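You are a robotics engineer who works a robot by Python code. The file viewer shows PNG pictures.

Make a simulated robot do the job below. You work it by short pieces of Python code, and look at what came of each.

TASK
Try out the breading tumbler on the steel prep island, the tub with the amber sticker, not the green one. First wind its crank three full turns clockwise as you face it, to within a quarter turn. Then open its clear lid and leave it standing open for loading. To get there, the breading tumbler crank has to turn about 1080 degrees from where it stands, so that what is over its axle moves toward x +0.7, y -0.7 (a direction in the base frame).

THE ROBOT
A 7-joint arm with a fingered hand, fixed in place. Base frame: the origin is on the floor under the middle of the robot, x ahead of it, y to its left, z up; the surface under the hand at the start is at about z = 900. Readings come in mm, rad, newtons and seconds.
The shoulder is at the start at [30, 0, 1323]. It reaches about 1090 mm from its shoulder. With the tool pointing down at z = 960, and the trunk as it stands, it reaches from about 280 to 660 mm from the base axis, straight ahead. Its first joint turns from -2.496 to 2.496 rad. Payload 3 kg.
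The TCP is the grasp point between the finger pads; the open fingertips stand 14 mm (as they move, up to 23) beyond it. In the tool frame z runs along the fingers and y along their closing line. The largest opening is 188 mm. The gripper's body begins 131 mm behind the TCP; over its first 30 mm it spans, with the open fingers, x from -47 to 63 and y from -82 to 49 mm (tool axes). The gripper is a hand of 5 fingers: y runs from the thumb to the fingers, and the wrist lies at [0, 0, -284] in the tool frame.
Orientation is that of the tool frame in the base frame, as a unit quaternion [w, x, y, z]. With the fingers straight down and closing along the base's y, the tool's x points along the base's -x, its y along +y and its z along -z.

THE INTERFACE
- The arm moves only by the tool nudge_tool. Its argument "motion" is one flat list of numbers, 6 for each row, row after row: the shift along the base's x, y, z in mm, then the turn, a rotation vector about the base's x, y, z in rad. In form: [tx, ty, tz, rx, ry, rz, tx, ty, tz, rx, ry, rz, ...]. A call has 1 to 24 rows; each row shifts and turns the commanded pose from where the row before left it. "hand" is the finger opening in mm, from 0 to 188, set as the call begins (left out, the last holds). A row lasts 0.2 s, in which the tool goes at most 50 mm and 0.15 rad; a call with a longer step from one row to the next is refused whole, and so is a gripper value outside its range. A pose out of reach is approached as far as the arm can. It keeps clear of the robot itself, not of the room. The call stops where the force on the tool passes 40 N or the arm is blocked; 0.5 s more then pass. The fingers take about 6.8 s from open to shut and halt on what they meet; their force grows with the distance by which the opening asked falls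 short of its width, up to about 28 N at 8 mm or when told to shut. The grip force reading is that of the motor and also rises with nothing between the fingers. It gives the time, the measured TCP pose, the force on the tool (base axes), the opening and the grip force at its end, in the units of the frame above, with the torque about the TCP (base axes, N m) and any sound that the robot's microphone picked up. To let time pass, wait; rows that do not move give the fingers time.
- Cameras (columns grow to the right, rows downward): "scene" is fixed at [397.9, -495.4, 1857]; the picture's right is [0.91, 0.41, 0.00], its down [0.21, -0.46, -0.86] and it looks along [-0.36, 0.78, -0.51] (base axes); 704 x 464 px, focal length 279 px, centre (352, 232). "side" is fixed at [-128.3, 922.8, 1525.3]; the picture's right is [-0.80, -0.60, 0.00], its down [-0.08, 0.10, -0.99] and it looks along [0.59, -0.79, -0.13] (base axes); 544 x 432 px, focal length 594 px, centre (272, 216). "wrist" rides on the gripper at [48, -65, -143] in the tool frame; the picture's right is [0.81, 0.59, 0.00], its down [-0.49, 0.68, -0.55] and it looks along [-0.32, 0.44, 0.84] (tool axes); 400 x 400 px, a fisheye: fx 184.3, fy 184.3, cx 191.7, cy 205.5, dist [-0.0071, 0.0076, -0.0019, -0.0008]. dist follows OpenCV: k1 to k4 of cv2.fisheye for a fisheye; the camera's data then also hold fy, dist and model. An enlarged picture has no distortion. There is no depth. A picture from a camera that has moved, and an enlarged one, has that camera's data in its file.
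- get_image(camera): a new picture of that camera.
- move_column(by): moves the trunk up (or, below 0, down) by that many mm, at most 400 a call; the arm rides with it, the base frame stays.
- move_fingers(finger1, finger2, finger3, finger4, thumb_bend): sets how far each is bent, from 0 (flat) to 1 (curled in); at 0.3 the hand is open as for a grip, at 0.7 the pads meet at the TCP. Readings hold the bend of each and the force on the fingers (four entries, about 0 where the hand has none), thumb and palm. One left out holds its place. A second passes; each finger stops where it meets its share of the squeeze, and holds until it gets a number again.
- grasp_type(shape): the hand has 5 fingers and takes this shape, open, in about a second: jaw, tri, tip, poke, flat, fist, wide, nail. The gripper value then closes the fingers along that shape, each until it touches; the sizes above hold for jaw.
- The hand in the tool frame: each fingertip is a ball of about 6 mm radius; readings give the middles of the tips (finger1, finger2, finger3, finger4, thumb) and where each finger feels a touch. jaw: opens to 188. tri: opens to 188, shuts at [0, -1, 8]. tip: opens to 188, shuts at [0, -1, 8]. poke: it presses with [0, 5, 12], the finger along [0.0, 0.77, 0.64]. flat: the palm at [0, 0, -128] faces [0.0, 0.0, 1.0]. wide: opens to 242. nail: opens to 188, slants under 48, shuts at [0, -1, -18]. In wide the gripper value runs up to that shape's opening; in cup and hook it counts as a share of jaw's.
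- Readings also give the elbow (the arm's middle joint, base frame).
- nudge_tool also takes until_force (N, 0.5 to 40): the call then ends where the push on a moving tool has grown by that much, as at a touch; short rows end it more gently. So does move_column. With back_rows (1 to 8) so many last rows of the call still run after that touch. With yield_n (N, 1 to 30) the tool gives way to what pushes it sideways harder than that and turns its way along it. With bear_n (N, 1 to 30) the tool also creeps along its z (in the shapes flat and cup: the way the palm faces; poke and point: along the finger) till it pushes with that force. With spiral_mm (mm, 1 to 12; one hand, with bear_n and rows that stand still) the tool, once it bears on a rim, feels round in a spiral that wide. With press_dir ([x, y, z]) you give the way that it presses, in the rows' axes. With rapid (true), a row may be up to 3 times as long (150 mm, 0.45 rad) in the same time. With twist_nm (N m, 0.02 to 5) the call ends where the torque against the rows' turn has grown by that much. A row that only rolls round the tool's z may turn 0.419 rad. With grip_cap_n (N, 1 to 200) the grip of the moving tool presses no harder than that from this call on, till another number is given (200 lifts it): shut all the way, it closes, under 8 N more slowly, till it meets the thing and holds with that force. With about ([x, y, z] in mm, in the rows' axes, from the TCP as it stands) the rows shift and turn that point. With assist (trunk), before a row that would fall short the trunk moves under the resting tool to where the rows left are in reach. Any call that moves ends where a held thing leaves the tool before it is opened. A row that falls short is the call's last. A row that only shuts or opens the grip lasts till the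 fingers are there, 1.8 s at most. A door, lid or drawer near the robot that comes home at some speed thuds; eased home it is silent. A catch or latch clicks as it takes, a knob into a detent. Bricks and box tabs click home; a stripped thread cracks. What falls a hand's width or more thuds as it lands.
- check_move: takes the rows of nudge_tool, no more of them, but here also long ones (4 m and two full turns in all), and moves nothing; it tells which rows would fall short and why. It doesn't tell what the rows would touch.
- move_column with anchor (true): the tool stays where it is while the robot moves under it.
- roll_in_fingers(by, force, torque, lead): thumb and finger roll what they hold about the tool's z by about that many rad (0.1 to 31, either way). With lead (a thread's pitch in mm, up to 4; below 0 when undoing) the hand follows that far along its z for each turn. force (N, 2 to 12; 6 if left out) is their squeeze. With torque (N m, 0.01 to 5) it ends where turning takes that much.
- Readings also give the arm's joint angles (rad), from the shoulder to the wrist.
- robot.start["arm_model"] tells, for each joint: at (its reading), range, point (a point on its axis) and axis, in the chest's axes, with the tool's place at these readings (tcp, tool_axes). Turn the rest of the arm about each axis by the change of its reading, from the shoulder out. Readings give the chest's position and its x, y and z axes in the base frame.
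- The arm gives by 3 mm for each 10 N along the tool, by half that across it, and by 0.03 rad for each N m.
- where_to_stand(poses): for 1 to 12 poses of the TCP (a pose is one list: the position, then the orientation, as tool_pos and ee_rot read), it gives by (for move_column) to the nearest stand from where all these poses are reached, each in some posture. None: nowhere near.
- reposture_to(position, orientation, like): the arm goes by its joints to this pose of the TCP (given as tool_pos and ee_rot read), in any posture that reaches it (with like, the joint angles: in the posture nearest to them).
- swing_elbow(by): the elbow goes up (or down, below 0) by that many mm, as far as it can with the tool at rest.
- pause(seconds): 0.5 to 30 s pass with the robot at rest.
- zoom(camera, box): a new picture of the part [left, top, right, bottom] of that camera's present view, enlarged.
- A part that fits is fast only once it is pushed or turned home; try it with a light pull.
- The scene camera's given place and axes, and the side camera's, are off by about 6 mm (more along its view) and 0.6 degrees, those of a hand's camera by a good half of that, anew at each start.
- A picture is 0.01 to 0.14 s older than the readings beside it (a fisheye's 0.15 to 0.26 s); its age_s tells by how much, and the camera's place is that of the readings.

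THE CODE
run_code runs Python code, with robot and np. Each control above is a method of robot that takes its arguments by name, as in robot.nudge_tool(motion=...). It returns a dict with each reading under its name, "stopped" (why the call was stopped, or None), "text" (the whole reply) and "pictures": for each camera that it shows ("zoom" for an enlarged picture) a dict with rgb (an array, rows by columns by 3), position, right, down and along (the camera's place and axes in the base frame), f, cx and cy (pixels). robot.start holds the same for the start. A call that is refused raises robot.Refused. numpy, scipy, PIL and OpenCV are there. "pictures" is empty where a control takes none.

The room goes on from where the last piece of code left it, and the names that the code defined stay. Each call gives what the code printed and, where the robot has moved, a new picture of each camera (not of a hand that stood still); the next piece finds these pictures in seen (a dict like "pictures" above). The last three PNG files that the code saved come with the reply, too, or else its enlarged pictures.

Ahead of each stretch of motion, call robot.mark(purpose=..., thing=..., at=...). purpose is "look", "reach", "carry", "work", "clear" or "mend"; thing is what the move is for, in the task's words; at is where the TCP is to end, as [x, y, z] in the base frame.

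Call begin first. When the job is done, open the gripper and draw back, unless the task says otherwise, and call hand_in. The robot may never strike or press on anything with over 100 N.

Request:
begin()

```text
The code runs in /workdir/runs/start0.
time: 0.0
tool_pos: [231.1, 307.7, 1522.7]
ee_rot: [0.0, 0.0, 1.0, 0.0]
force: [0.2, 0.4, -0.4]
ft_torque: [0.0, -0.03, 0.03]
grip_width: 188.0
finger_force: 0.0
shape: jaw
bend: [0.3, 0.3, 0.3, 0.3, 0.3]
finger forces: [0.0, 0.1, 0.1, 0.0, 0.0, 0.1]
fingertips: [[95.1, -30.5, 8.5], [58.8, 81.1, 8.0], [-58.5, 80.9, 7.7], [-95.4, -31.7, 7.7], [-0.5, -99.8, 7.8]]
joint angles: [-0.97, 0.063, -0.014, 0.269, 0.028, 0.627, -0.588]
elbow: [117.1, 139.0, 1839.5]
trunk travel left (down, up): [-431.0, 59.0]
chest position: [-0.2, -0.2, 1407.5]
chest axes: [[1.0, -0.0002, 0.0], [0.0002, 1.0, 0.0], [0.0, 0.0, 1.0]]
at 0 s; pictures: scene, wrist, side
```

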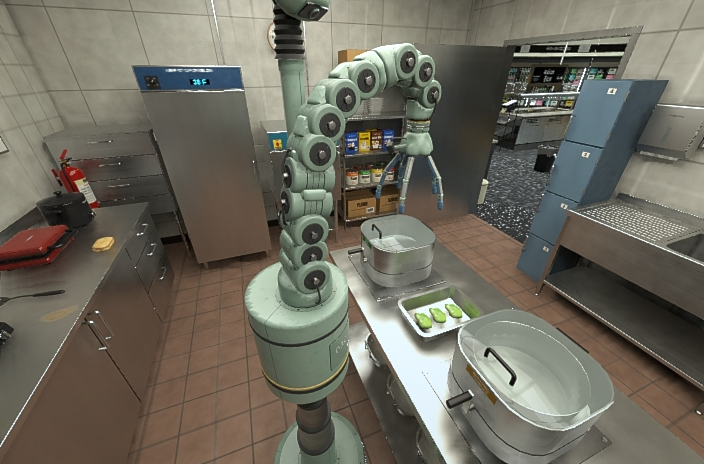

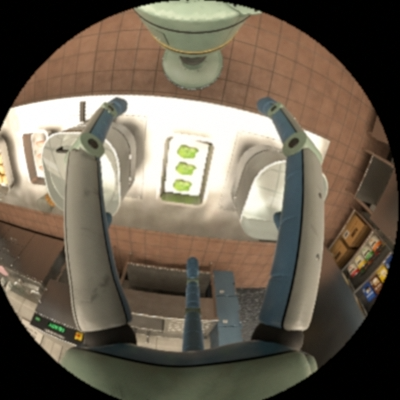

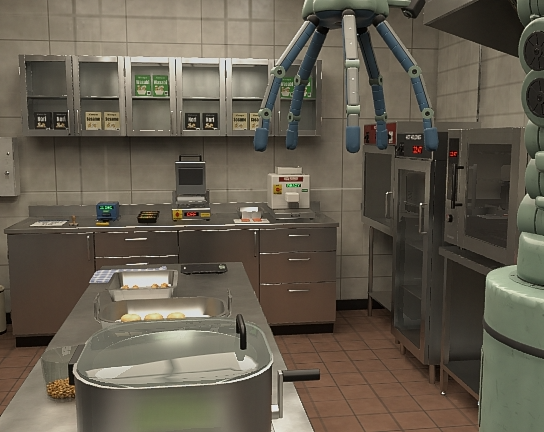

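```python
from PIL import Image
import json
S=robot.start
print(S.keys())
print(S['arm_model'])
for k,v in S['pictures'].items():
    print(k,{a:b for a,b in v.items() if a!='rgb'})
z1=robot.zoom(camera='scene',box=[420,290,640,464])
Image.fromarray(z1['pictures']['zoom']['rgb']).save('a.png')
print({a:b for a,b in z1['pictures']['zoom'].items() if a!='rgb'}, z1['pictures']['zoom']['rgb'].shape)
z2=robot.zoom(camera='scene',box=[335,200,455,310])
Image.fromarray(z2['pictures']['zoom']['rgb']).save('b.png')
z3=robot.zoom(camera='side',box=[40,250,340,432])
Image.fromarray(z3['pictures']['zoom']['rgb']).save('c.png')
```

```text
dict_keys(['stopped', 'text', 'time', 'tool_pos', 'ee_rot', 'force', 'ft_torque', 'grip_width', 'finger_force', 'shape', 'bend', 'finger forces', 'fingertips', 'joint angles', 'elbow', 'trunk travel left (down, up)', 'chest position', 'chest axes', 'pictures', 'arm_model'])
{'at': [-0.9697, 0.06248, -0.01326, 0.26913, 0.02723, 0.62588, -0.58818], 'range': [[-2.46091, 2.46091], [-0.41888, 0.64577], [-0.62832, 0.62832], [-0.29671, 0.64577], [-2.86234, 2.86234], [-0.68068, 0.68068], [-3.00197, 3.00197]], 'point': [[30.0, 0.0, -85.0], [36.4, 9.4, 120.6], [48.5, 28.5, 239.7], [116.9, 138.1, 431.9], [148.9, 186.2, 450.2], [230.3, 308.3, 399.1], [230.3, 308.3, 339.1]], 'axis': [[0.0, 0.0, -1.0], [-2.474, 1.6968, 0.0], [1.1114, 1.6204, -0.373], [-3.3088, 2.2452, -0.1045], [0.5288, 0.7933, 0.3018], [-2.4962, 1.664, -0.0005], [-0.0001, -0.0004, -1.0]], 'slides': [False, False, False, False, False, False, False], 'tcp': [230.3, 308.2, 115.2], 'tool_axes': [[-1.0, -0.0002, 0.0001], [-0.0002, 1.0, -0.0004], [-0.0001, -0.0004, -1.0]]}
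scene {'position': array([ 397.9, -495.4, 1857. ]), 'right': array([0.9107, 0.413 , 0.    ]), 'down': array([ 0.2095, -0.4621, -0.8617]), 'along': array([-0.3559,  0.7848, -0.5074]), 'f': 279.4, 'cx': 352.0, 'cy': 232.0, 'age_s': 0.087}
wrist {'position': array([ 181.5,  244. , 1666.7]), 'right': array([-8.090e-01,  5.878e-01,  1.000e-04]), 'down': array([0.4921, 0.6773, 0.5469]), 'along': array([ 0.3213,  0.4425, -0.8373]), 'f': 184.3, 'cx': 191.7, 'cy': 205.5, 'fy': 184.3, 'dist': array([-0.0071,  0.0076, -0.0019, -0.0008]), 'model': 'fisheye', 'age_s': 0.245}
side {'position': array([-128.3,  922.8, 1525.3]), 'right': array([-0.8001, -0.5999,  0.    ]), 'down': array([-0.0776,  0.1034, -0.9916]), 'along': array([ 0.5949, -0.7933, -0.1293]), 'f': 593.5, 'cx': 272.0, 'cy': 216.0, 'age_s': 0.09}
{'position': array([ 397.9, -495.4, 1857. ]), 'right': array([0.9107, 0.413 , 0.    ]), 'down': array([ 0.2095, -0.4621, -0.8617]), 'along': array([-0.3559,  0.7848, -0.5074]), 'f': 745.1, 'cx': -122.7, 'cy': -154.7, 'age_s': 0.087} (464, 704, 3)
at 0 s; pictures: a.png, b.png, c.png
```

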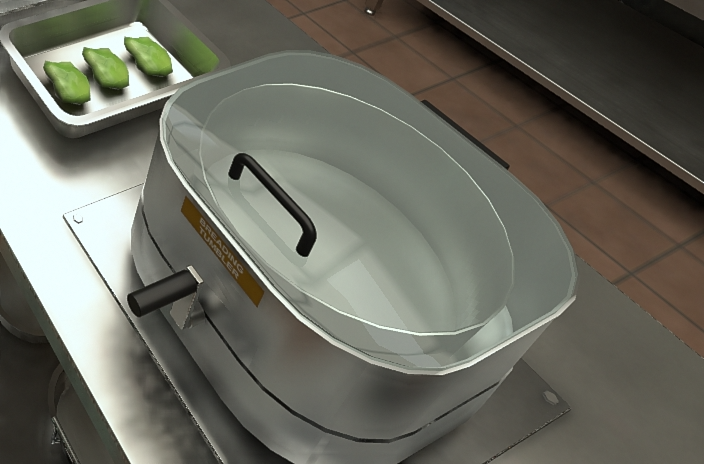

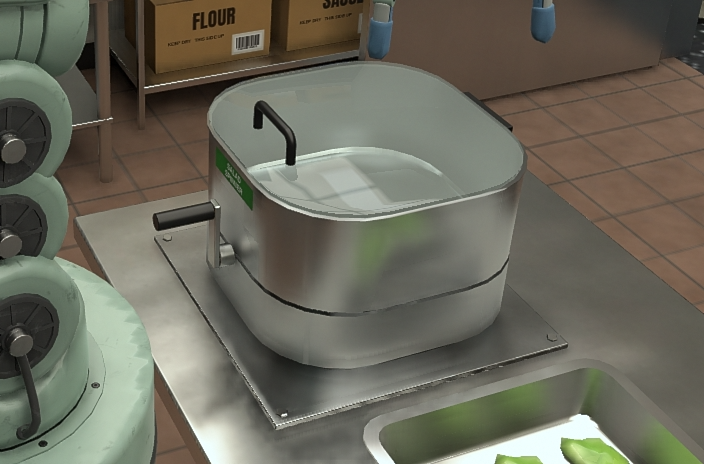

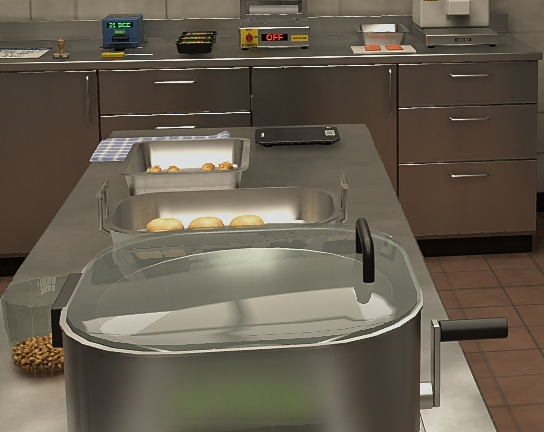

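```python
def Z(cam,box,name):
    p=robot.zoom(camera=cam,box=box)['pictures']['zoom']
    Image.fromarray(p['rgb']).save(name)
    print(name,{a:b for a,b in p.items() if a!='rgb'},p['rgb'].shape)
    return p
sc1=Z('scene',[430,365,510,425],'a.png')
sd1=Z('side',[240,350,340,430],'b.png')
wr1=Z('wrist',[20,80,150,210],'c.png')
```

```text
a.png {'position': array([ 397.9, -495.4, 1857. ]), 'right': array([0.9107, 0.413 , 0.    ]), 'down': array([ 0.2095, -0.4621, -0.8617]), 'along': array([-0.3559,  0.7848, -0.5074]), 'f': 2160.9, 'cx': -560.5, 'cy': -1028.5, 'age_s': 0.087} (464, 704, 3)
b.png {'position': array([-128.3,  922.8, 1525.3]), 'right': array([-0.8001, -0.5999,  0.    ]), 'down': array([-0.0776,  0.1034, -0.9916]), 'along': array([ 0.5949, -0.7933, -0.1293]), 'f': 3204.7, 'cx': 174.8, 'cy': -723.6, 'age_s': 0.09} (432, 544, 3)
c.png {'position': array([ 181.5,  244. , 1666.7]), 'right': array([-8.090e-01,  5.878e-01,  1.000e-04]), 'down': array([0.4921, 0.6773, 0.5469]), 'along': array([ 0.3213,  0.4425, -0.8373]), 'f': 183.5, 'cx': 393.3, 'cy': 393.3, 'age_s': 0.245} (400, 400, 3)
at 0 s; pictures: a.png, b.png, c.png
```

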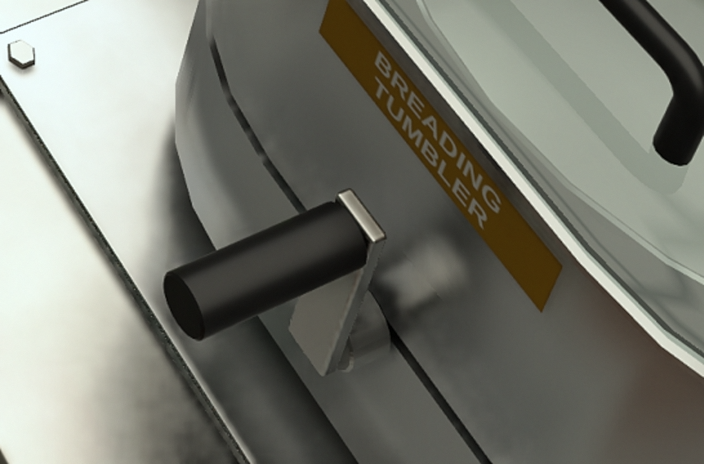

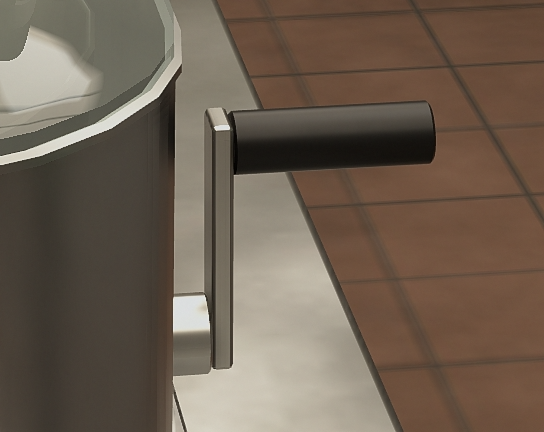

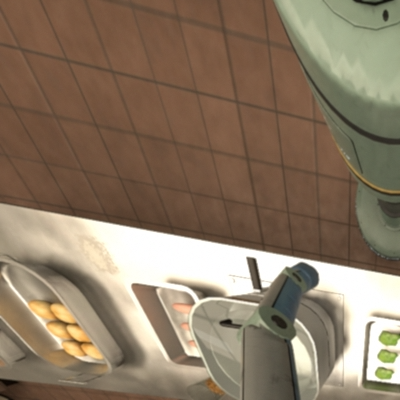

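```python
np.set_printoptions(precision=2,suppress=True)
def ray(p,u,v):
    if p.get('model')=='fisheye':
        import cv2
        K=np.array([[p['f'],0,p['cx']],[0,p['fy'],p['cy']],[0,0,1]])
        x,y=cv2.fisheye.undistortPoints(np.array([[[u,v]]],float),K,np.array(p['dist'],float))[0,0]
    else:
        x=(u-p['cx'])/p['f'];y=(v-p['cy'])/p['f']
    d=p['along']+x*p['right']+y*p['down']
    return np.array(p['position'],float),d/np.linalg.norm(d)
def tri(*rs):
    A=np.zeros((3,3));b=np.zeros(3)
    for o,d in rs:
        M=np.eye(3)-np.outer(d,d);A+=M;b+=M@o
    x=np.linalg.solve(A,b)
    return x,[round(float(np.linalg.norm(np.cross(x-o,d))),1) for o,d in rs]
def proj(p,X):
    d=np.array(X,float)-p['position']
    x,y,z=d@p['right'],d@p['down'],d@p['along']
    if p.get('model')=='fisheye':
        r=np.hypot(x,y);t=np.arctan2(r,z);k=p['dist']
        td=t*(1+k[0]*t**2+k[1]*t**4+k[2]*t**6+k[3]*t**8)
        return np.array([p['cx']+p['f']*td*x/r,p['cy']+p['fy']*td*y/r])
    return np.array([p['cx']+p['f']*x/z,p['cy']+p['f']*y/z])
print('grip end',tri(ray(sc1,183,305),ray(sd1,432,132)), tri(ray(sc1,183,305),ray(sd1,432,132),ray(wr1,251,258)))
print('grip root',tri(ray(sc1,350,233),ray(sd1,232,142)))
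print('arm top',tri(ray(sc1,361,215),ray(sd1,217,118)))
print('arm bottom', tri(ray(sc1,308,352),ray(sd1,228,360)))
sc2=Z('scene',[465,335,535,395],'a.png')
sd2=Z('side',[210,305,280,370],'b.png')
sd3=Z('side',[55,330,125,395],'c.png')
```

```text
grip end (array([ 460.92,  -12.66, 1072.71]), [2.7, 2.7]) (array([ 461.37,   -7.89, 1070.95]), [2.8, 5.9, 5.7])
grip root (array([ 512.4 ,   37.82, 1072.87]), [2.3, 2.3])
arm top (array([ 515.27,   41.08, 1081.58]), [1.0, 1.0])
arm bottom (array([513.32,  39.36, 991.41]), [2.7, 2.7])
a.png {'position': array([ 397.9, -495.4, 1857. ]), 'right': array([0.91, 0.41, 0.  ]), 'down': array([ 0.21, -0.46, -0.86]), 'along': array([-0.36,  0.78, -0.51]), 'f': 2160.9, 'cx': -792.5, 'cy': -796.5, 'age_s': 0.087} (464, 704, 3)
b.png {'position': array([-128.3,  922.8, 1525.3]), 'right': array([-0.8, -0.6,  0. ]), 'down': array([-0.08,  0.1 , -0.99]), 'along': array([ 0.59, -0.79, -0.13]), 'f': 3944.2, 'cx': 451.4, 'cy': -591.5, 'age_s': 0.09} (432, 544, 3)
c.png {'position': array([-128.3,  922.8, 1525.3]), 'right': array([-0.8, -0.6,  0. ]), 'down': array([-0.08,  0.1 , -0.99]), 'along': array([ 0.59, -0.79, -0.13]), 'f': 3944.2, 'cx': 1481.6, 'cy': -757.7, 'age_s': 0.09} (432, 544, 3)
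at 0 s; pictures: a.png, b.png, c.png
```

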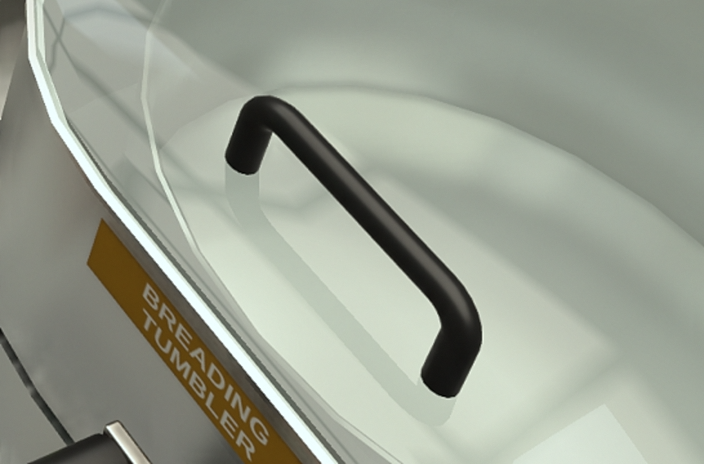

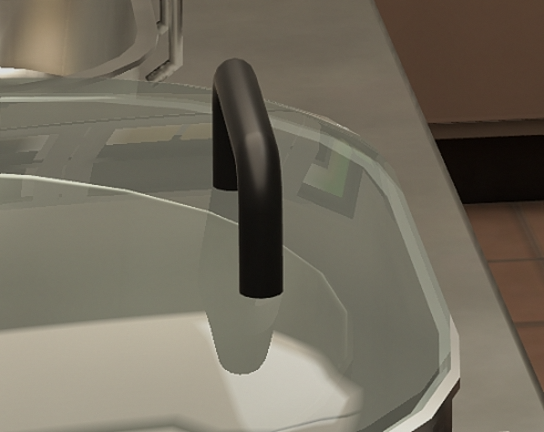

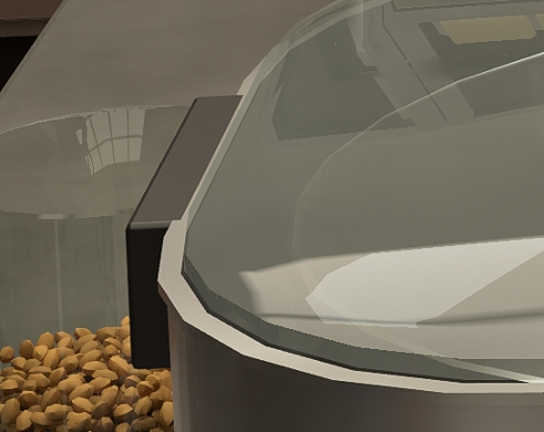

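```python
print('foot A (+y)',tri(ray(sc2,243,160),ray(sd2,261,290)))
print('foot B',tri(ray(sc2,441,381),ray(sd2,233,184)))
print('corner A',tri(ray(sc2,264,110),ray(sd2,257,150)))
print('corner B',tri(ray(sc2,459,312),ray(sd2,234,76)))
sc3=Z('scene',[535,315,615,375],'a.png')
sc4=Z('scene',[410,350,500,420],'b.png')
sc5=Z('scene',[560,390,640,464],'c.png')
```

```text
foot A (+y) (array([ 535.59,  124.99, 1147.79]), [0.6, 0.6])
foot B (array([ 598.93,   61.7 , 1148.14]), [0.9, 0.9])
corner A (array([ 537.14,  120.59, 1184.2 ]), [2.3, 2.3])
corner B (array([ 595.94,   63.85, 1181.85]), [0.4, 0.4])
a.png {'position': array([ 397.9, -495.4, 1857. ]), 'right': array([0.91, 0.41, 0.  ]), 'down': array([ 0.21, -0.46, -0.86]), 'along': array([-0.36,  0.78, -0.51]), 'f': 2160.9, 'cx': -1372.5, 'cy': -641.9, 'age_s': 0.087} (464, 704, 3)
b.png {'position': array([ 397.9, -495.4, 1857. ]), 'right': array([0.91, 0.41, 0.  ]), 'down': array([ 0.21, -0.46, -0.86]), 'along': array([-0.36,  0.78, -0.51]), 'f': 1852.2, 'cx': -330.7, 'cy': -782.2, 'age_s': 0.087} (464, 704, 3)
c.png {'position': array([ 397.9, -495.4, 1857. ]), 'right': array([0.91, 0.41, 0.  ]), 'down': array([ 0.21, -0.46, -0.86]), 'along': array([-0.36,  0.78, -0.51]), 'f': 1752.1, 'cx': -1203.0, 'cy': -990.7, 'age_s': 0.087} (464, 704, 3)
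at 0 s; pictures: a.png, b.png, c.png
```

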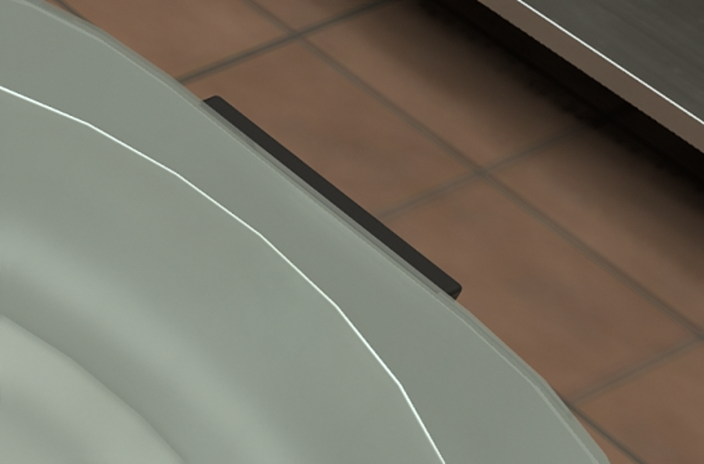

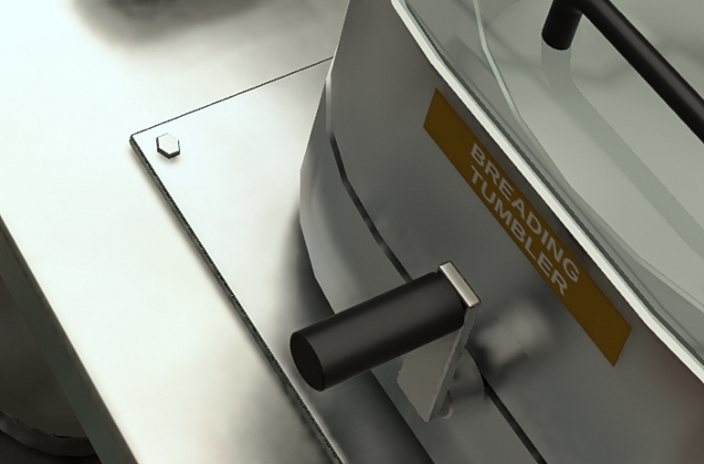

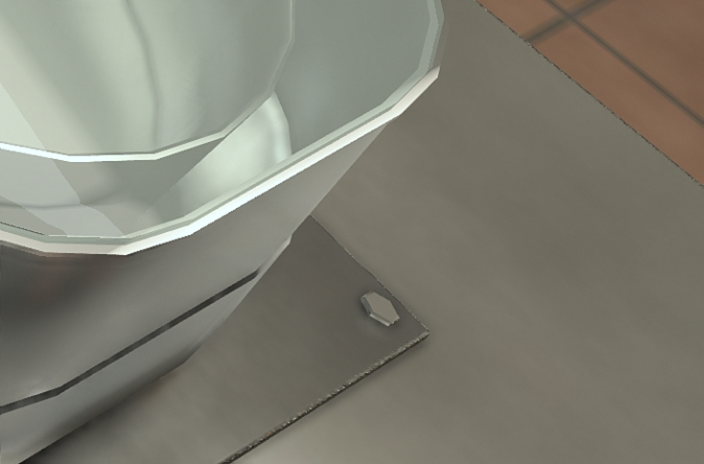

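```python
def onz(r,z):
    o,d=r;return o+d*(z-o[2])/d[2]
hA=tri(ray(sc3,218,96),ray(sd3,128,226));hB=tri(ray(sc3,462,286),ray(sd3,196,97));print(hA,hB)
a=onz(ray(sc4,131,136),903);b=onz(ray(sc4,340,462),903);c=onz(ray(sc4,332,58),903)
print(a,b,c,np.degrees(np.arctan2(*(b-a)[1::-1])),np.degrees(np.arctan2(*(c-a)[1::-1])))
a2=onz(ray(sc5,429,332),903);b2=onz(ray(sc5,222,461),903);c2=onz(ray(sc5,313,216),903)
print(a2,b2,c2,np.degrees(np.arctan2(*(a2-b2)[1::-1])),np.degrees(np.arctan2(*(a2-c2)[1::-1])))
sd0=S['pictures']['side'];sc0=S['pictures']['scene']
# island edge in side view
e1=onz(ray(sd1,215,0),900);e2=onz(ray(sd1,399,430),900);print(e1,e2,np.degrees(np.arctan2(*(e1-e2)[1::-1])))
zz=z3['pictures']['zoom']
e1=onz(ray(zz,366,125),900);e2=onz(ray(zz,497,430),900);print(e1,e2,np.degrees(np.arctan2(*(e1-e2)[1::-1])))
e1=onz(ray(sc0,331,251),900);e2=onz(ray(sc4,133,462),900);print(e1,e2,np.degrees(np.arctan2(*(e2-e1)[1::-1])))
```

```text
(array([ 746.42,  343.68, 1136.21]), [1.6, 1.6]) (array([ 815.22,  274.77, 1137.06]), [1.2, 1.2])
[372.35 176.96 903.  ] [498.55  52.58 903.  ] [466.9  272.39 903.  ] -44.582911453515216 45.262408529694106
[933.87 180.72 903.  ] [834.03  80.91 903.  ] [897.37 218.58 903.  ] 44.99269454585836 -46.048554994006246
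[ 876.12 -453.65  900.  ] [ 528.82 -103.47  900.  ] -45.23653638985712
[ 1769.96 -1353.04   900.  ] [524.74 -99.38 900.  ] -45.19346905009707
[-295.51  725.94  900.  ] [409.2   13.64 900.  ] -45.30688030766258
at 0 s; pictures: none, as the robot has not moved
```

```python
from scipy.spatial.transform import Rotation as Rot
U=np.array([1,1,0])/2**.5;V=np.array([1,-1,0])/2**.5;W=np.array([0,0,1.])
def P(u,v,z):return u*U+v*V+z*W
def uvz(x):x=np.array(x);return np.array([x@U,x@V,x[2]])
def onv(r,v):
    o,d=r;return uvz(o+d*(v-o@V)/(d@V))
for n,px in dict(hubtop=(190,294),hubbot=(190,374),hub=(190,334),gtop=(300,107),gbot=(300,170),gend=(432,132),groot=(232,142),face=(174,200)).items(): print(n,onv(ray(sd1,*px),335))
def quat(R):
    q=Rot.from_matrix(R).as_quat();return [q[3],q[0],q[1],q[2]]
def Rq(q):return Rot.from_quat([q[1],q[2],q[3],q[0]]).as_matrix()
def ori(tilt,roll,yaw=0):
    # tilt: deg below horizontal; roll 0: thumb toward robot/below (tool y up/forward)
    t=np.radians(tilt);z=np.cos(t)*U-np.sin(t)*W;y=np.sin(t)*U+np.cos(t)*W;x=np.cross(y,z)
    return Rot.from_rotvec(W*np.radians(yaw)).as_matrix()@np.c_[x,y,z]@Rot.from_rotvec([0,0,np.radians(roll)]).as_matrix()
import time
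for tilt in [0,15,30,45,60,75]:
  for yaw in [0,-20]:
    R=ori(tilt,0,yaw)
    poses=[list(P(352,335+70*np.sin(a),1002+70*np.cos(a)))+quat(R) for a in np.arange(8)*np.pi/4]
    t=time.time();r=robot.where_to_stand(poses=poses);print(tilt,yaw,r['text'],round(time.time()-t,1))
Z('side',[230,0,460,170],'a.png');Z('scene',[230,30,470,420],'b.png');
```

```text
hubtop [ 402.18  335.   1015.97]
hubbot [402.16 335.   985.75]
hub [ 402.17  335.   1000.89]
gtop [ 362.55  335.   1083.55]
gbot [ 362.43  335.   1060.02]
gend [ 314.29  335.   1071.42]
groot [ 387.1   335.   1071.94]
face [ 407.97  335.   1051.57]
0 0 by: -200.0 0.1
0 -20 by: None 0.1
15 0 by: -100.0 0.1
15 -20 by: None 0.1
30 0 by: 0.0 0.1
30 -20 by: 0.0 0.1
45 0 by: 0.0 0.1
45 -20 by: None 0.1
60 0 by: 0.0 0.1
60 -20 by: 0.0 0.1
75 0 by: 0.0 0.1
75 -20 by: 0.0 0.1
a.png {'position': array([-128.3,  922.8, 1525.3]), 'right': array([-0.8, -0.6,  0. ]), 'down': array([-0.08,  0.1 , -0.99]), 'along': array([ 0.59, -0.79, -0.13]), 'f': 1403.7, 'cx': 99.3, 'cy': 510.9, 'age_s': 0.09} (432, 544, 3)
b.png {'position': array([ 397.9, -495.4, 1857. ]), 'right': array([0.91, 0.41, 0.  ]), 'down': array([ 0.21, -0.46, -0.86]), 'along': array([-0.36,  0.78, -0.51]), 'f': 332.5, 'cx': 354.4, 'cy': 240.3, 'age_s': 0.087} (464, 704, 3)
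at 0 s; pictures: scene, wrist, side, a.png, b.png
```

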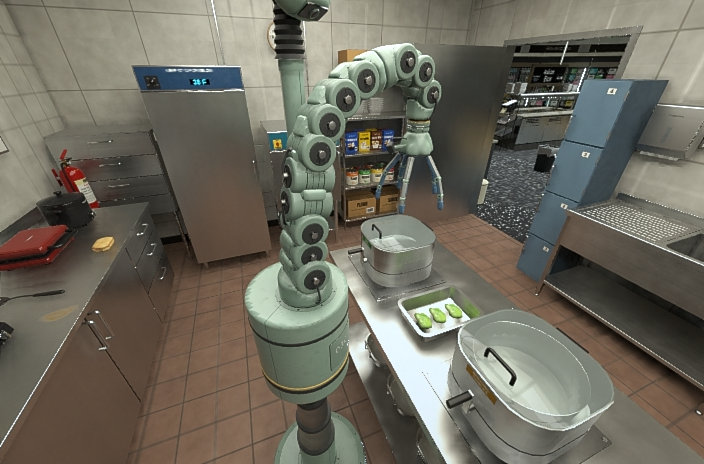

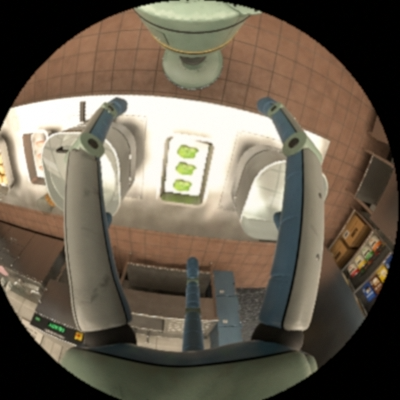

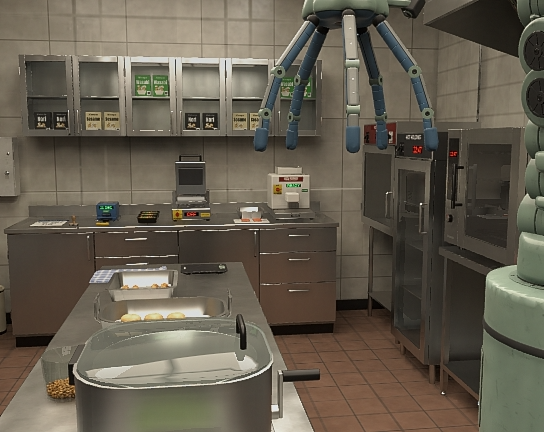

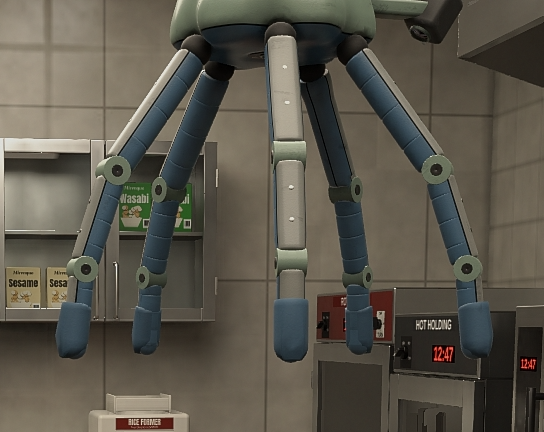

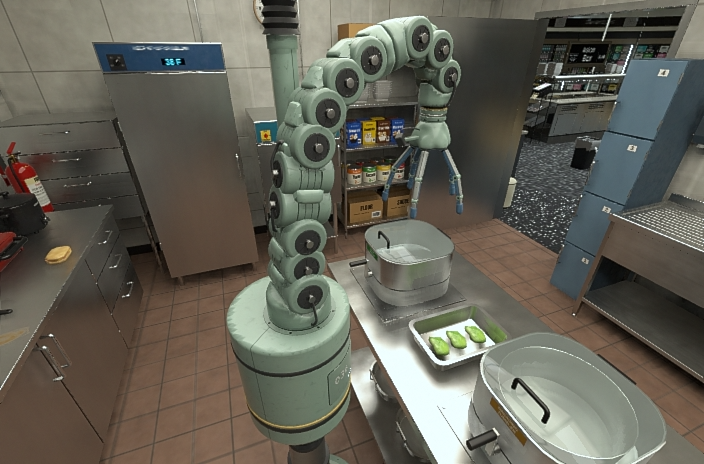

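```python
p0=np.array(S['tool_pos']);R0=Rq(S['ee_rot'])
def rows_from(poses,p,R):
    out=[]
    for q,Q in poses:
        out+=list(np.array(q)-p)+list(Rot.from_matrix(Q@R.T).as_rotvec());p=np.array(q);R=Q
    return [float(x) for x in out]
for tilt in [0,10,15,20,25,30]:
  s=''
  for yaw in [-10,0,10,20]:
    R=ori(tilt,0,yaw)
    poses=[list(P(350,335+71*np.sin(a),1001+71*np.cos(a)))+quat(R) for a in np.arange(8)*np.pi/4]+[list(P(290,335,1080))+quat(R)]
    s+=f" yaw{yaw}:"+robot.where_to_stand(poses=poses)['text']
  print(tilt,s)
for tilt,yaw,roll in [(20,0,0),(30,0,0),(30,0,180),(20,10,0),(45,0,0)]:
    R=ori(tilt,roll,yaw)
    poses=[(P(330,250,1350),ori(65,roll/2,0)),(P(300,335,1100),R)]+[(P(350,335+71*np.sin(a),1001+71*np.cos(a)),R) for a in np.arange(17)*np.pi/4]
    r=robot.check_move(motion=rows_from(poses,p0,R0));print(tilt,yaw,roll,r['text'])
print(r.keys())
```

```text
0  yaw-10:by: None yaw0:by: -200.0 yaw10:by: -200.0 yaw20:by: -200.0
10  yaw-10:by: -100.0 yaw0:by: -100.0 yaw10:by: -100.0 yaw20:by: -100.0
15  yaw-10:by: -100.0 yaw0:by: -100.0 yaw10:by: -100.0 yaw20:by: -100.0
20  yaw-10:by: None yaw0:by: -100.0 yaw10:by: -100.0 yaw20:by: -100.0
25  yaw-10:by: 0.0 yaw0:by: 0.0 yaw10:by: 0.0 yaw20:by: -100.0
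30  yaw-10:by: 0.0 yaw0:by: 0.0 yaw10:by: 0.0 yaw20:by: 0.0
20 0 0 would fall short: row 2, 3, 4, 5, 6, 7, 8, 9, 10, 11, 12, 14, 15, 16, 17, 18, 19 (row 2: joint 4 at its end (1 is at the shoulder); short by 205.0 mm and 0.611 rad; another posture of the arm reaches the last pose; with assist the robot looks for a place from which the rows are in reach)
fingertips at the last pose, as now bent (base frame): [[414.0, 76.0, 1040.0], [467.0, 78.0, 1146.0], [550.0, -6.0, 1146.0], [549.0, -58.0, 1041.0], [465.0, -8.0, 976.0]]
30 0 0 would fall short: row 2, 3, 7, 8, 9, 10, 11, 12, 15, 16, 17, 18, 19 (row 2: joint 4 at its end (1 is at the shoulder); short by 188.0 mm and 0.419 rad; another posture of the arm reaches the last pose; with assist the robot looks for a place from which the rows are in reach)
fingertips at the last pose, as now bent (base frame): [[410.0, 72.0, 1042.0], [475.0, 86.0, 1138.0], [559.0, 3.0, 1138.0], [545.0, -62.0, 1042.0], [453.0, -19.0, 982.0]]
30 0 180 every row is in reach
fingertips at the last pose, as now bent (base frame): [[567.0, -40.0, 1095.0], [502.0, -54.0, 998.0], [418.0, 29.0, 998.0], [432.0, 94.0, 1095.0], [524.0, 51.0, 1155.0]]
20 10 0 would fall short: row 6, 7, 8, 9, 10, 14, 15, 16, 17, 18 (row 6: joint 2 at its end (1 is at the shoulder); short by 8.0 mm and 0.0 rad; another posture of the arm reaches the last pose; with assist the robot looks for a place from which the rows are in reach)
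fingertips at the last pose, as now bent (base frame): [[404.0, 63.0, 1040.0], [455.0, 74.0, 1146.0], [552.0, 6.0, 1146.0], [560.0, -46.0, 1041.0], [468.0, -11.0, 976.0]]
45 0 0 would fall short: row 7, 8, 9, 10, 11, 15, 16, 17, 18, 19 (row 7: joint 3, 7 at its end (1 is at the shoulder); short by 19.0 mm and 0.0 rad; another posture of the arm reaches the last pose; with assist the robot looks for a place from which the rows are in reach)
fingertips at the last pose, as now bent (base frame): [[405.0, 67.0, 1045.0], [486.0, 97.0, 1124.0], [570.0, 14.0, 1124.0], [539.0, -67.0, 1045.0], [438.0, -35.0, 996.0]]
dict_keys(['stopped', 'text', 'would fall short', 'fingertips at the last pose, as now bent (base frame)', 'pictures'])
at 0 s; pictures: scene, wrist, side
```

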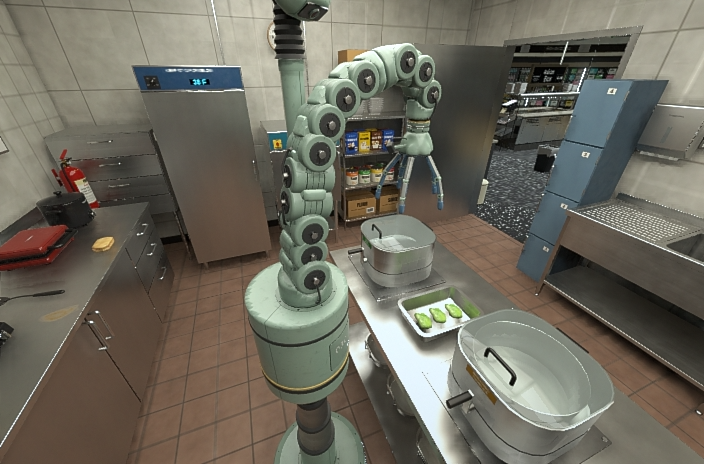

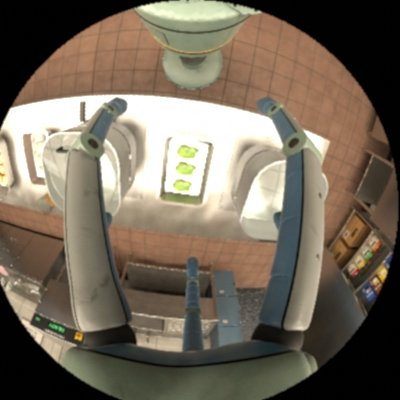

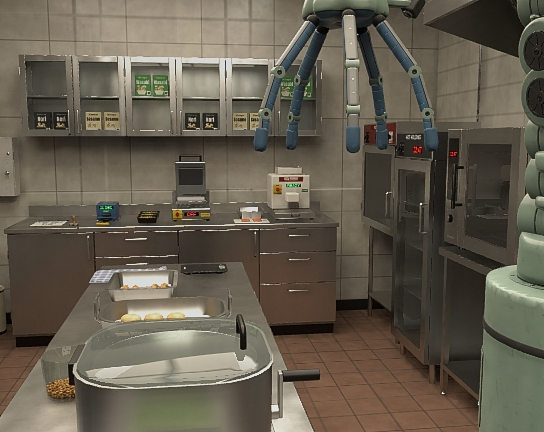

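```python
from scipy.optimize import least_squares, minimize
AM=S['arm_model'];RNG=np.array(AM['range']);L=60.6
def Rx(a):c,s=np.cos(a),np.sin(a);return np.array([[1,0,0],[0,c,-s],[0,s,c]])
def Ry(a):c,s=np.cos(a),np.sin(a);return np.array([[c,0,s],[0,1,0],[-s,0,c]])
def Rz(a):c,s=np.cos(a),np.sin(a);return np.array([[c,-s,0],[s,c,0],[0,0,1]])
def fk(q,cz=1407.5,pts=False,sg=(1,1,1,1,1,1),Rt=np.eye(3)):
    p=np.array([30,0,cz-85.]);R=Rz(-q[0]);ps=[p]
    p=p+R[:,2]*85;ps.append(p)
    for i in range(3):R=R@Ry(q[1]);p=p+R[:,2]*L;ps.append(p)
    for i in range(2):R=R@Rx(q[2]);p=p+R[:,2]*L;ps.append(p)
    for i in range(4):R=R@Ry(q[3]);p=p+R[:,2]*L;ps.append(p)
    R=R@Rz(q[4]);p=p+R[:,2]*56.3;ps.append(p)
    for i in range(3):R=R@Ry(q[5]);p=p+R[:,2]*(L if i<2 else 60);ps.append(p)
    R=R@Rz(q[6]);p=p+R[:,2]*224;ps.append(p)
    return (p,R,np.array(ps)) if pts else (p,R)
p,R,ps=fk(AM['at'],0,True);print(ps,R)
```

```text
[[ 30.     0.   -85.  ]
 [ 30.     0.     0.  ]
 [ 32.14   3.12  60.48]
 [ 36.41   9.35 120.61]
 [ 42.8   18.66 180.15]
 [ 48.52  28.43 239.68]
 [ 53.58  38.65 299.2 ]
 [ 67.41  61.55 353.57]
 [ 89.02  95.5  398.88]
 [116.84 138.04 431.88]
 [148.88 186.11 450.17]
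 [178.65 230.78 467.17]
 [210.56 278.65 448.15]
 [230.25 308.18 399.03]
 [230.25 308.17 339.03]
 [230.25 308.12 115.03]] [[ 0. -1. -0.]
 [-1. -0. -0.]
 [ 0.  0. -1.]]
at 0 s; pictures: none, as the robot has not moved
```

```python
Rt=np.array([[0,-1,0],[-1,0,0],[0,0,-1.]]).T@np.diag([-1,1,-1.])
MULT=np.array([1,3,2,4,1,3,1.])
def FK(q,cz=1407.5):
    p,R,ps=fk(q,cz,True);return p,R@Rt,ps
def marg(q):return np.minimum(q-RNG[:len(q),0],RNG[:len(q),1]-q)*MULT[:len(q)]
def best5(p,zdir,q0,cz=1407.5):
    # max-min margin, position + direction only
    def eq(x):
        a,R,_=FK(np.r_[x[:6],0],cz);return np.r_[(a-p)/300,R[:,0]@zdir,R[:,1]@zdir]
    def iq(x):
        a,R,_=FK(np.r_[x[:6],0],cz)
        return np.r_[(x[:6]-RNG[:6,0])*MULT[:6]-x[6],(RNG[:6,1]-x[:6])*MULT[:6]-x[6],R[:,2]@zdir]
    r=minimize(lambda x:-x[6],np.r_[q0[:6],0],constraints=[dict(type='eq',fun=eq),dict(type='ineq',fun=iq)],method='SLSQP',options=dict(maxiter=80))
    return r.x[:6],(r.x[6] if np.abs(eq(r.x)).max()<2e-3 else -9)
for cz in [1407.5,1307.5,1207.5]:
  for tilt in [0,15,25,35]:
    zd=ori(tilt,0,0)[:,2]
    for name,q0 in [('A',[.5,.3,0,.55,-.8,-.5]),('B',[.5,.3,0,.55,2.0,.5])]:
        res=[best5(P(350,335+71*np.sin(a),1001+71*np.cos(a)),zd,np.array(q0),cz) for a in np.arange(4)*np.pi/2]+[best5(P(295,335,1075),zd,np.array(q0),cz)]
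        print(cz,tilt,name,np.array([r[1] for r in res]),res[0][0],res[2][0])
```

```text
1407.5 0 A [ 0.05 -0.27 -0.57 -0.24  0.06] [ 0.8   0.63  0.07  0.36 -1.72 -0.53] [ 0.76  0.84  0.06  0.12 -1.6  -0.56]
1407.5 0 B [ 0.05 -0.27 -0.57 -0.24  0.06] [0.8  0.63 0.07 0.36 1.42 0.53] [0.76 0.84 0.06 0.12 1.54 0.56]
1407.5 15 A [ 0.35  0.08 -0.16  0.06  0.36] [ 1.14  0.53 -0.31  0.45 -1.26 -0.45] [ 0.73  0.7   0.06  0.29 -1.59 -0.46]
1407.5 15 B [ 0.35  0.08 -0.16  0.06  0.36] [ 1.14  0.53 -0.31  0.45  1.88  0.45] [0.73 0.7  0.06 0.29 1.55 0.46]
1407.5 25 A [0.57 0.26 0.04 0.26 0.58] [ 0.99  0.46 -0.34  0.5  -1.06 -0.46] [ 0.68  0.63  0.06  0.36 -1.48 -0.39]
1407.5 25 B [0.57 0.26 0.04 0.26 0.58] [ 0.99  0.46 -0.34  0.5   2.09  0.46] [0.68 0.63 0.06 0.36 1.66 0.39]
1407.5 35 A [0.48 0.43 0.21 0.41 0.46] [ 0.46  0.41  0.39  0.53 -1.76 -0.22] [ 0.63  0.58  0.02  0.42 -1.3  -0.34]
1407.5 35 B [0.43 0.43 0.21 0.38 0.41] [ 0.83  0.39 -0.41  0.54  2.28  0.46] [0.63 0.58 0.02 0.42 1.84 0.34]
1307.5 0 A [ 0.41  0.13 -0.11  0.11  0.42] [ 1.15  0.51 -0.27  0.46 -1.4  -0.54] [ 0.78  0.68  0.07  0.31 -1.69 -0.54]
1307.5 0 B [ 0.41  0.13 -0.11  0.11  0.42] [ 1.15  0.51 -0.27  0.46  1.74  0.54] [0.78 0.68 0.07 0.31 1.45 0.54]
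1307.5 15 A [0.48 0.43 0.2  0.41 0.46] [ 0.63  0.42  0.39  0.52 -2.07 -0.32] [ 0.79  0.58  0.04  0.41 -1.59 -0.44]
1307.5 15 B [0.48 0.43 0.2  0.41 0.46] [0.63 0.42 0.39 0.52 1.07 0.32] [0.79 0.58 0.04 0.41 1.55 0.44]
1307.5 25 A [0.34 0.63 0.4  0.25 0.35] [ 0.6   0.36  0.46  0.56 -2.12 -0.21] [ 1.16  0.51 -0.43  0.45 -1.03 -0.42]
1307.5 25 B [0.34 0.63 0.4  0.25 0.35] [0.6  0.36 0.46 0.56 1.02 0.21] [ 1.16  0.51 -0.43  0.45  2.11  0.42]
1307.5 35 A [0.26 0.72 0.55 0.08 0.23] [ 0.54  0.3   0.5   0.58 -2.17 -0.11] [ 0.61  0.46  0.08  0.51 -1.35 -0.32]
1307.5 35 B [0.26 0.72 0.57 0.08 0.23] [0.54 0.3  0.5  0.58 0.98 0.11] [ 0.87  0.45 -0.35  0.5   2.21  0.41]
1207.5 0 A [0.45 0.48 0.25 0.43 0.45] [ 0.7   0.4   0.4   0.53 -2.2  -0.39] [ 0.89  0.56  0.01  0.43 -1.69 -0.51]
1207.5 0 B [0.45 0.48 0.25 0.43 0.45] [0.7  0.4  0.4  0.53 0.94 0.39] [0.89 0.56 0.01 0.43 1.45 0.51]
1207.5 15 A [0.25 0.67 0.56 0.09 0.26] [ 0.72  0.31  0.5   0.58 -2.4  -0.23] [ 1.    0.45 -0.25  0.51 -1.27 -0.49]
1207.5 15 B [0.25 0.67 0.56 0.09 0.26] [0.72 0.31 0.5  0.58 0.75 0.23] [ 1.    0.45 -0.25  0.51  1.87  0.49]
1207.5 25 A [ 0.17  0.62  0.45 -0.05  0.18] [ 0.71  0.24  0.37  0.6  -2.11 -0.2 ] [ 0.57  0.4   0.4   0.53 -1.98 -0.25]
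1207.5 25 B [ 0.17  0.58  0.45 -0.05  0.18] [0.7  0.24 0.39 0.6  0.99 0.19] [0.57 0.4  0.4  0.53 1.17 0.25]
1207.5 35 A [ 0.17  0.58  0.34 -0.12  0.15] [ 0.62  0.18  0.25  0.6  -1.94 -0.19] [ 0.51  0.35  0.46  0.56 -1.94 -0.15]
1207.5 35 B [ 0.17  0.58  0.34 -0.12  0.15] [0.62 0.19 0.29 0.6  1.14 0.17] [0.51 0.35 0.46 0.56 1.2  0.15]
at 0 s; pictures: none, as the robot has not moved
```

```python
HU,HZ=760,1145
def lidpt(th,a=293,b=42,v=335):
    t=np.radians(th);return P(HU-a*np.cos(t)+b*np.sin(t),v,HZ+a*np.sin(t)+b*np.cos(t))
for cz in [1460,1307.5,1150]:
  print('cz',cz)
  for th in [0,20,40,60,70,80,90,100]:
    s=[]
    for tilt in [0,20,40,50,60,70,80,90]:
        zd=ori(tilt,0,0)[:,2]
        s.append(max(best5(lidpt(th),zd,np.array(q0),cz)[1] for q0 in ([0,.2,0,.3,.5,.3],[0,.2,0,.3,-.8,-.3])))
    print(th,uvz(lidpt(th)),np.array(s))
```

```text
cz 1460
0 [ 467.  335. 1187.] [0.28 0.59 0.51 0.57 0.71 0.9  1.01 0.89]
20 [ 499.03  335.   1284.68] [0.6  0.44 0.51 0.65 0.84 1.07 1.08 0.73]
40 [ 562.55  335.   1365.51] [ 0.57  0.52  0.74  0.94  1.19  1.01  0.62 -9.  ]
60 [ 649.87  335.   1419.75] [ 0.73  0.79  1.14  1.18  0.95  0.41 -9.   -9.  ]
70 [ 699.26  335.   1434.69] [ 0.86  0.99  1.13  1.03  0.65 -9.   -9.   -9.  ]
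80 [ 750.48  335.   1440.84] [ 0.86  1.03  0.97  0.78 -9.   -9.   -9.   -9.  ]
90 [ 802.  335. 1438.] [ 0.72  0.87  0.71 -9.   -9.   -9.   -9.   -9.  ]
100 [ 852.24  335.   1426.26] [ 0.53  0.66 -9.   -9.   -9.   -9.   -9.   -9.  ]
cz 1307.5
0 [ 467.  335. 1187.] [0.46 0.31 0.44 0.59 0.79 1.02 1.   0.67]
20 [ 499.03  335.   1284.68] [0.33 0.36 0.64 0.85 1.09 0.9  0.57 0.14]
40 [ 562.55  335.   1365.51] [ 0.44  0.61  1.    1.12  0.81  0.4  -9.   -9.  ]
60 [ 649.87  335.   1419.75] [ 0.66  0.98  1.14  0.77 -9.   -9.   -9.   -9.  ]
70 [ 699.26  335.   1434.69] [ 0.91  1.21  1.   -9.   -9.   -9.   -9.   -9.  ]
80 [ 750.48  335.   1440.84] [ 1.13  1.2   0.71 -9.   -9.   -9.   -9.   -9.  ]
90 [ 802.  335. 1438.] [ 1.    1.01 -9.   -9.   -9.   -9.   -9.   -9.  ]
100 [ 852.24  335.   1426.26] [ 0.81  0.72 -9.   -9.   -9.   -9.   -9.   -9.  ]
cz 1150
0 [ 467.  335. 1187.] [ 0.23  0.36  0.69  0.91  1.01  0.72  0.4  -0.03]
20 [ 499.03  335.   1284.68] [ 0.34  0.61  1.05  0.89  0.58  0.17 -9.   -9.  ]
40 [ 562.55  335.   1365.51] [ 0.61  0.98  0.85  0.45 -9.   -9.   -9.   -9.  ]
60 [ 649.87  335.   1419.75] [ 0.98  1.18 -9.   -9.   -9.   -9.   -9.   -9.  ]
70 [ 699.26  335.   1434.69] [ 1.21  1.13 -9.   -9.   -9.   -9.   -9.   -9.  ]
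80 [ 750.48  335.   1440.84] [ 1.26  1.   -9.   -9.   -9.   -9.   -9.   -9.  ]
90 [ 802.  335. 1438.] [ 1.09 -9.   -9.   -9.   -9.   -9.   -9.   -9.  ]
100 [ 852.24  335.   1426.26] [ 0.8 -9.  -9.  -9.  -9.  -9.  -9.  -9. ]
at 0 s; pictures: none, as the robot has not moved
```

```python
from scipy.spatial.transform import Slerp
def ik(p,R,q0,cz=1407.5):
    def f(q):
        a,Q,_=FK(q,cz)
        mid=RNG.mean(1);h=(RNG[:,1]-RNG[:,0])/2
        return np.r_[(a-p),300*Rot.from_matrix(Q@R.T).as_rotvec(),2*(q-q0)*MULT,.7*((q-mid)/h)**3]
    r=least_squares(f,np.clip(q0,RNG[:,0]+1e-4,RNG[:,1]-1e-4),bounds=(RNG[:,0],RNG[:,1]))
    return r.x,np.linalg.norm(r.fun[:6])
def bez(cp,s):
    cp=[np.array(c,float) for c in cp]
    while len(cp)>1:cp=[a*(1-s)+b*s for a,b in zip(cp,cp[1:])]
    return cp[0]
def approach(roll,n=22,tilt=35):
    R1=ori(tilt,roll);end=P(347,335,1072)-R1[:,2]*85
    sl=Slerp([0,1],Rot.from_matrix([R0,R1]))
    cp=[p0,P(385,150,1440),end-R1[:,2]*40+P(30,0,120),end]
    ss=np.linspace(0,1,n+1)[1:];ss=0.65*ss+0.35*(3*ss**2-2*ss**3)
    return [(bez(cp,s),sl(s).as_matrix()) for s in ss]
for roll in [-36,36,108,180]:
    q=np.array(AM['at']);ps=approach(roll);R1=ps[-1][1]
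    circ=[(P(347,335+71*np.sin(a),1006+71*np.cos(a)),R1) for a in np.arange(13)*np.pi/3]
    out=[]
    for p,R in ps+circ:
        q,e=ik(p,R,q);out.append(np.r_[q,e])
    print(roll);print(np.array(out)[[10,21,22,24,25,27,28]])
    m=np.array(rows_from(ps,p0,R0)).reshape(-1,6);print(np.linalg.norm(m[:,:3],axis=1).max(),np.linalg.norm(m[:,3:],axis=1).max())
    print(robot.check_move(motion=rows_from(ps[1::2]+circ,p0,R0))['text'].split('\n')[0])
```

```text
-36
[[ 0.13 -0.03  0.31  0.61 -0.44  0.18 -1.31  0.01]
 [ 0.68  0.33  0.63  0.56 -0.05  0.11 -3.   15.51]
 [ 0.28  0.33  0.63  0.49  0.26  0.13 -3.   52.72]
 [-0.38  0.65  0.63  0.19  1.22  0.47 -3.   56.08]
 [-0.46  0.65  0.63  0.22  1.21  0.45 -3.   88.07]
 [ 0.49  0.46  0.41  0.57 -1.55 -0.23 -1.33  0.19]
 [ 0.51  0.41  0.33  0.53 -1.68 -0.23 -0.94  0.03]]
34.506707787466944 0.05183416302258909
would fall short: row 11, 12, 13, 14, 15, 16, 17, 18, 19, 20, 21, 22, 23, 24 (row 11: joint 3, 7 at its end (1 is at the shoulder); short by 12.0 mm and 0.035 rad; another posture of the arm reaches the last pose; with assist the robot looks for a place from which the rows are in reach)
36
[[ 0.16  0.01  0.32  0.56 -0.21  0.25 -0.99  0.01]
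 [ 0.66  0.35  0.63  0.55  0.17  0.12 -1.99  0.02]
 [ 0.33  0.4   0.63  0.51  0.86  0.16 -2.52  0.07]
 [ 0.15  0.55  0.43  0.35  1.29  0.35 -2.41  0.02]
 [ 0.08  0.58  0.46  0.38  1.44  0.36 -2.63  0.02]
 [ 0.37  0.45  0.63  0.55  1.17  0.16 -3.    4.08]
 [ 0.41  0.4   0.51  0.52  1.15  0.18 -2.7   0.02]]
34.506707787466944 0.0886059619719938
every row is in reach
108
[[ 0.16  0.08  0.31  0.5  -0.02  0.34 -0.6   0.01]
 [ 0.69  0.35  0.57  0.55  0.39  0.13 -0.91  0.01]
 [ 0.33  0.4   0.63  0.51  0.86  0.16 -1.26  0.05]
 [ 0.16  0.55  0.43  0.36  1.29  0.35 -1.15  0.02]
 [ 0.09  0.58  0.45  0.39  1.44  0.36 -1.38  0.01]
 [ 0.45  0.46  0.5   0.56  1.48  0.2  -1.94  0.04]
 [ 0.48  0.41  0.39  0.53  1.37  0.21 -1.54  0.03]]
34.50670778746695 0.14533061989320686
every row is in reach
180
[[-0.28 -0.08  0.02  0.65 -0.4   0.1  -2.03 23.9 ]
 [ 1.01  0.31 -0.63  0.57 -0.81 -0.57 -3.    3.7 ]
 [ 0.89  0.37 -0.6   0.54 -0.65 -0.51 -3.    0.01]
 [ 1.3   0.56 -0.47  0.34 -1.24 -0.27 -3.    0.05]
 [ 1.63  0.65 -0.6   0.32 -1.38 -0.19 -3.   11.49]
 [ 0.58  0.41 -0.63  0.63 -0.28 -0.6  -3.   14.92]
 [ 0.9   0.37 -0.62  0.54 -0.63 -0.52 -2.98  0.04]]
34.50670778746695 0.13063468866859987
would fall short: row 5, 6, 7, 8, 9, 10, 11, 12, 13, 14, 15, 16, 17, 18, 19, 20, 21, 22, 23, 24 (row 5: joint 4 at its end (1 is at the shoulder); short by 5.0 mm and 0.017 rad; another posture of the arm reaches the last pose; with assist the robot looks for a place from which the rows are in reach)
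at 0 s; pictures: scene, wrist, side
```

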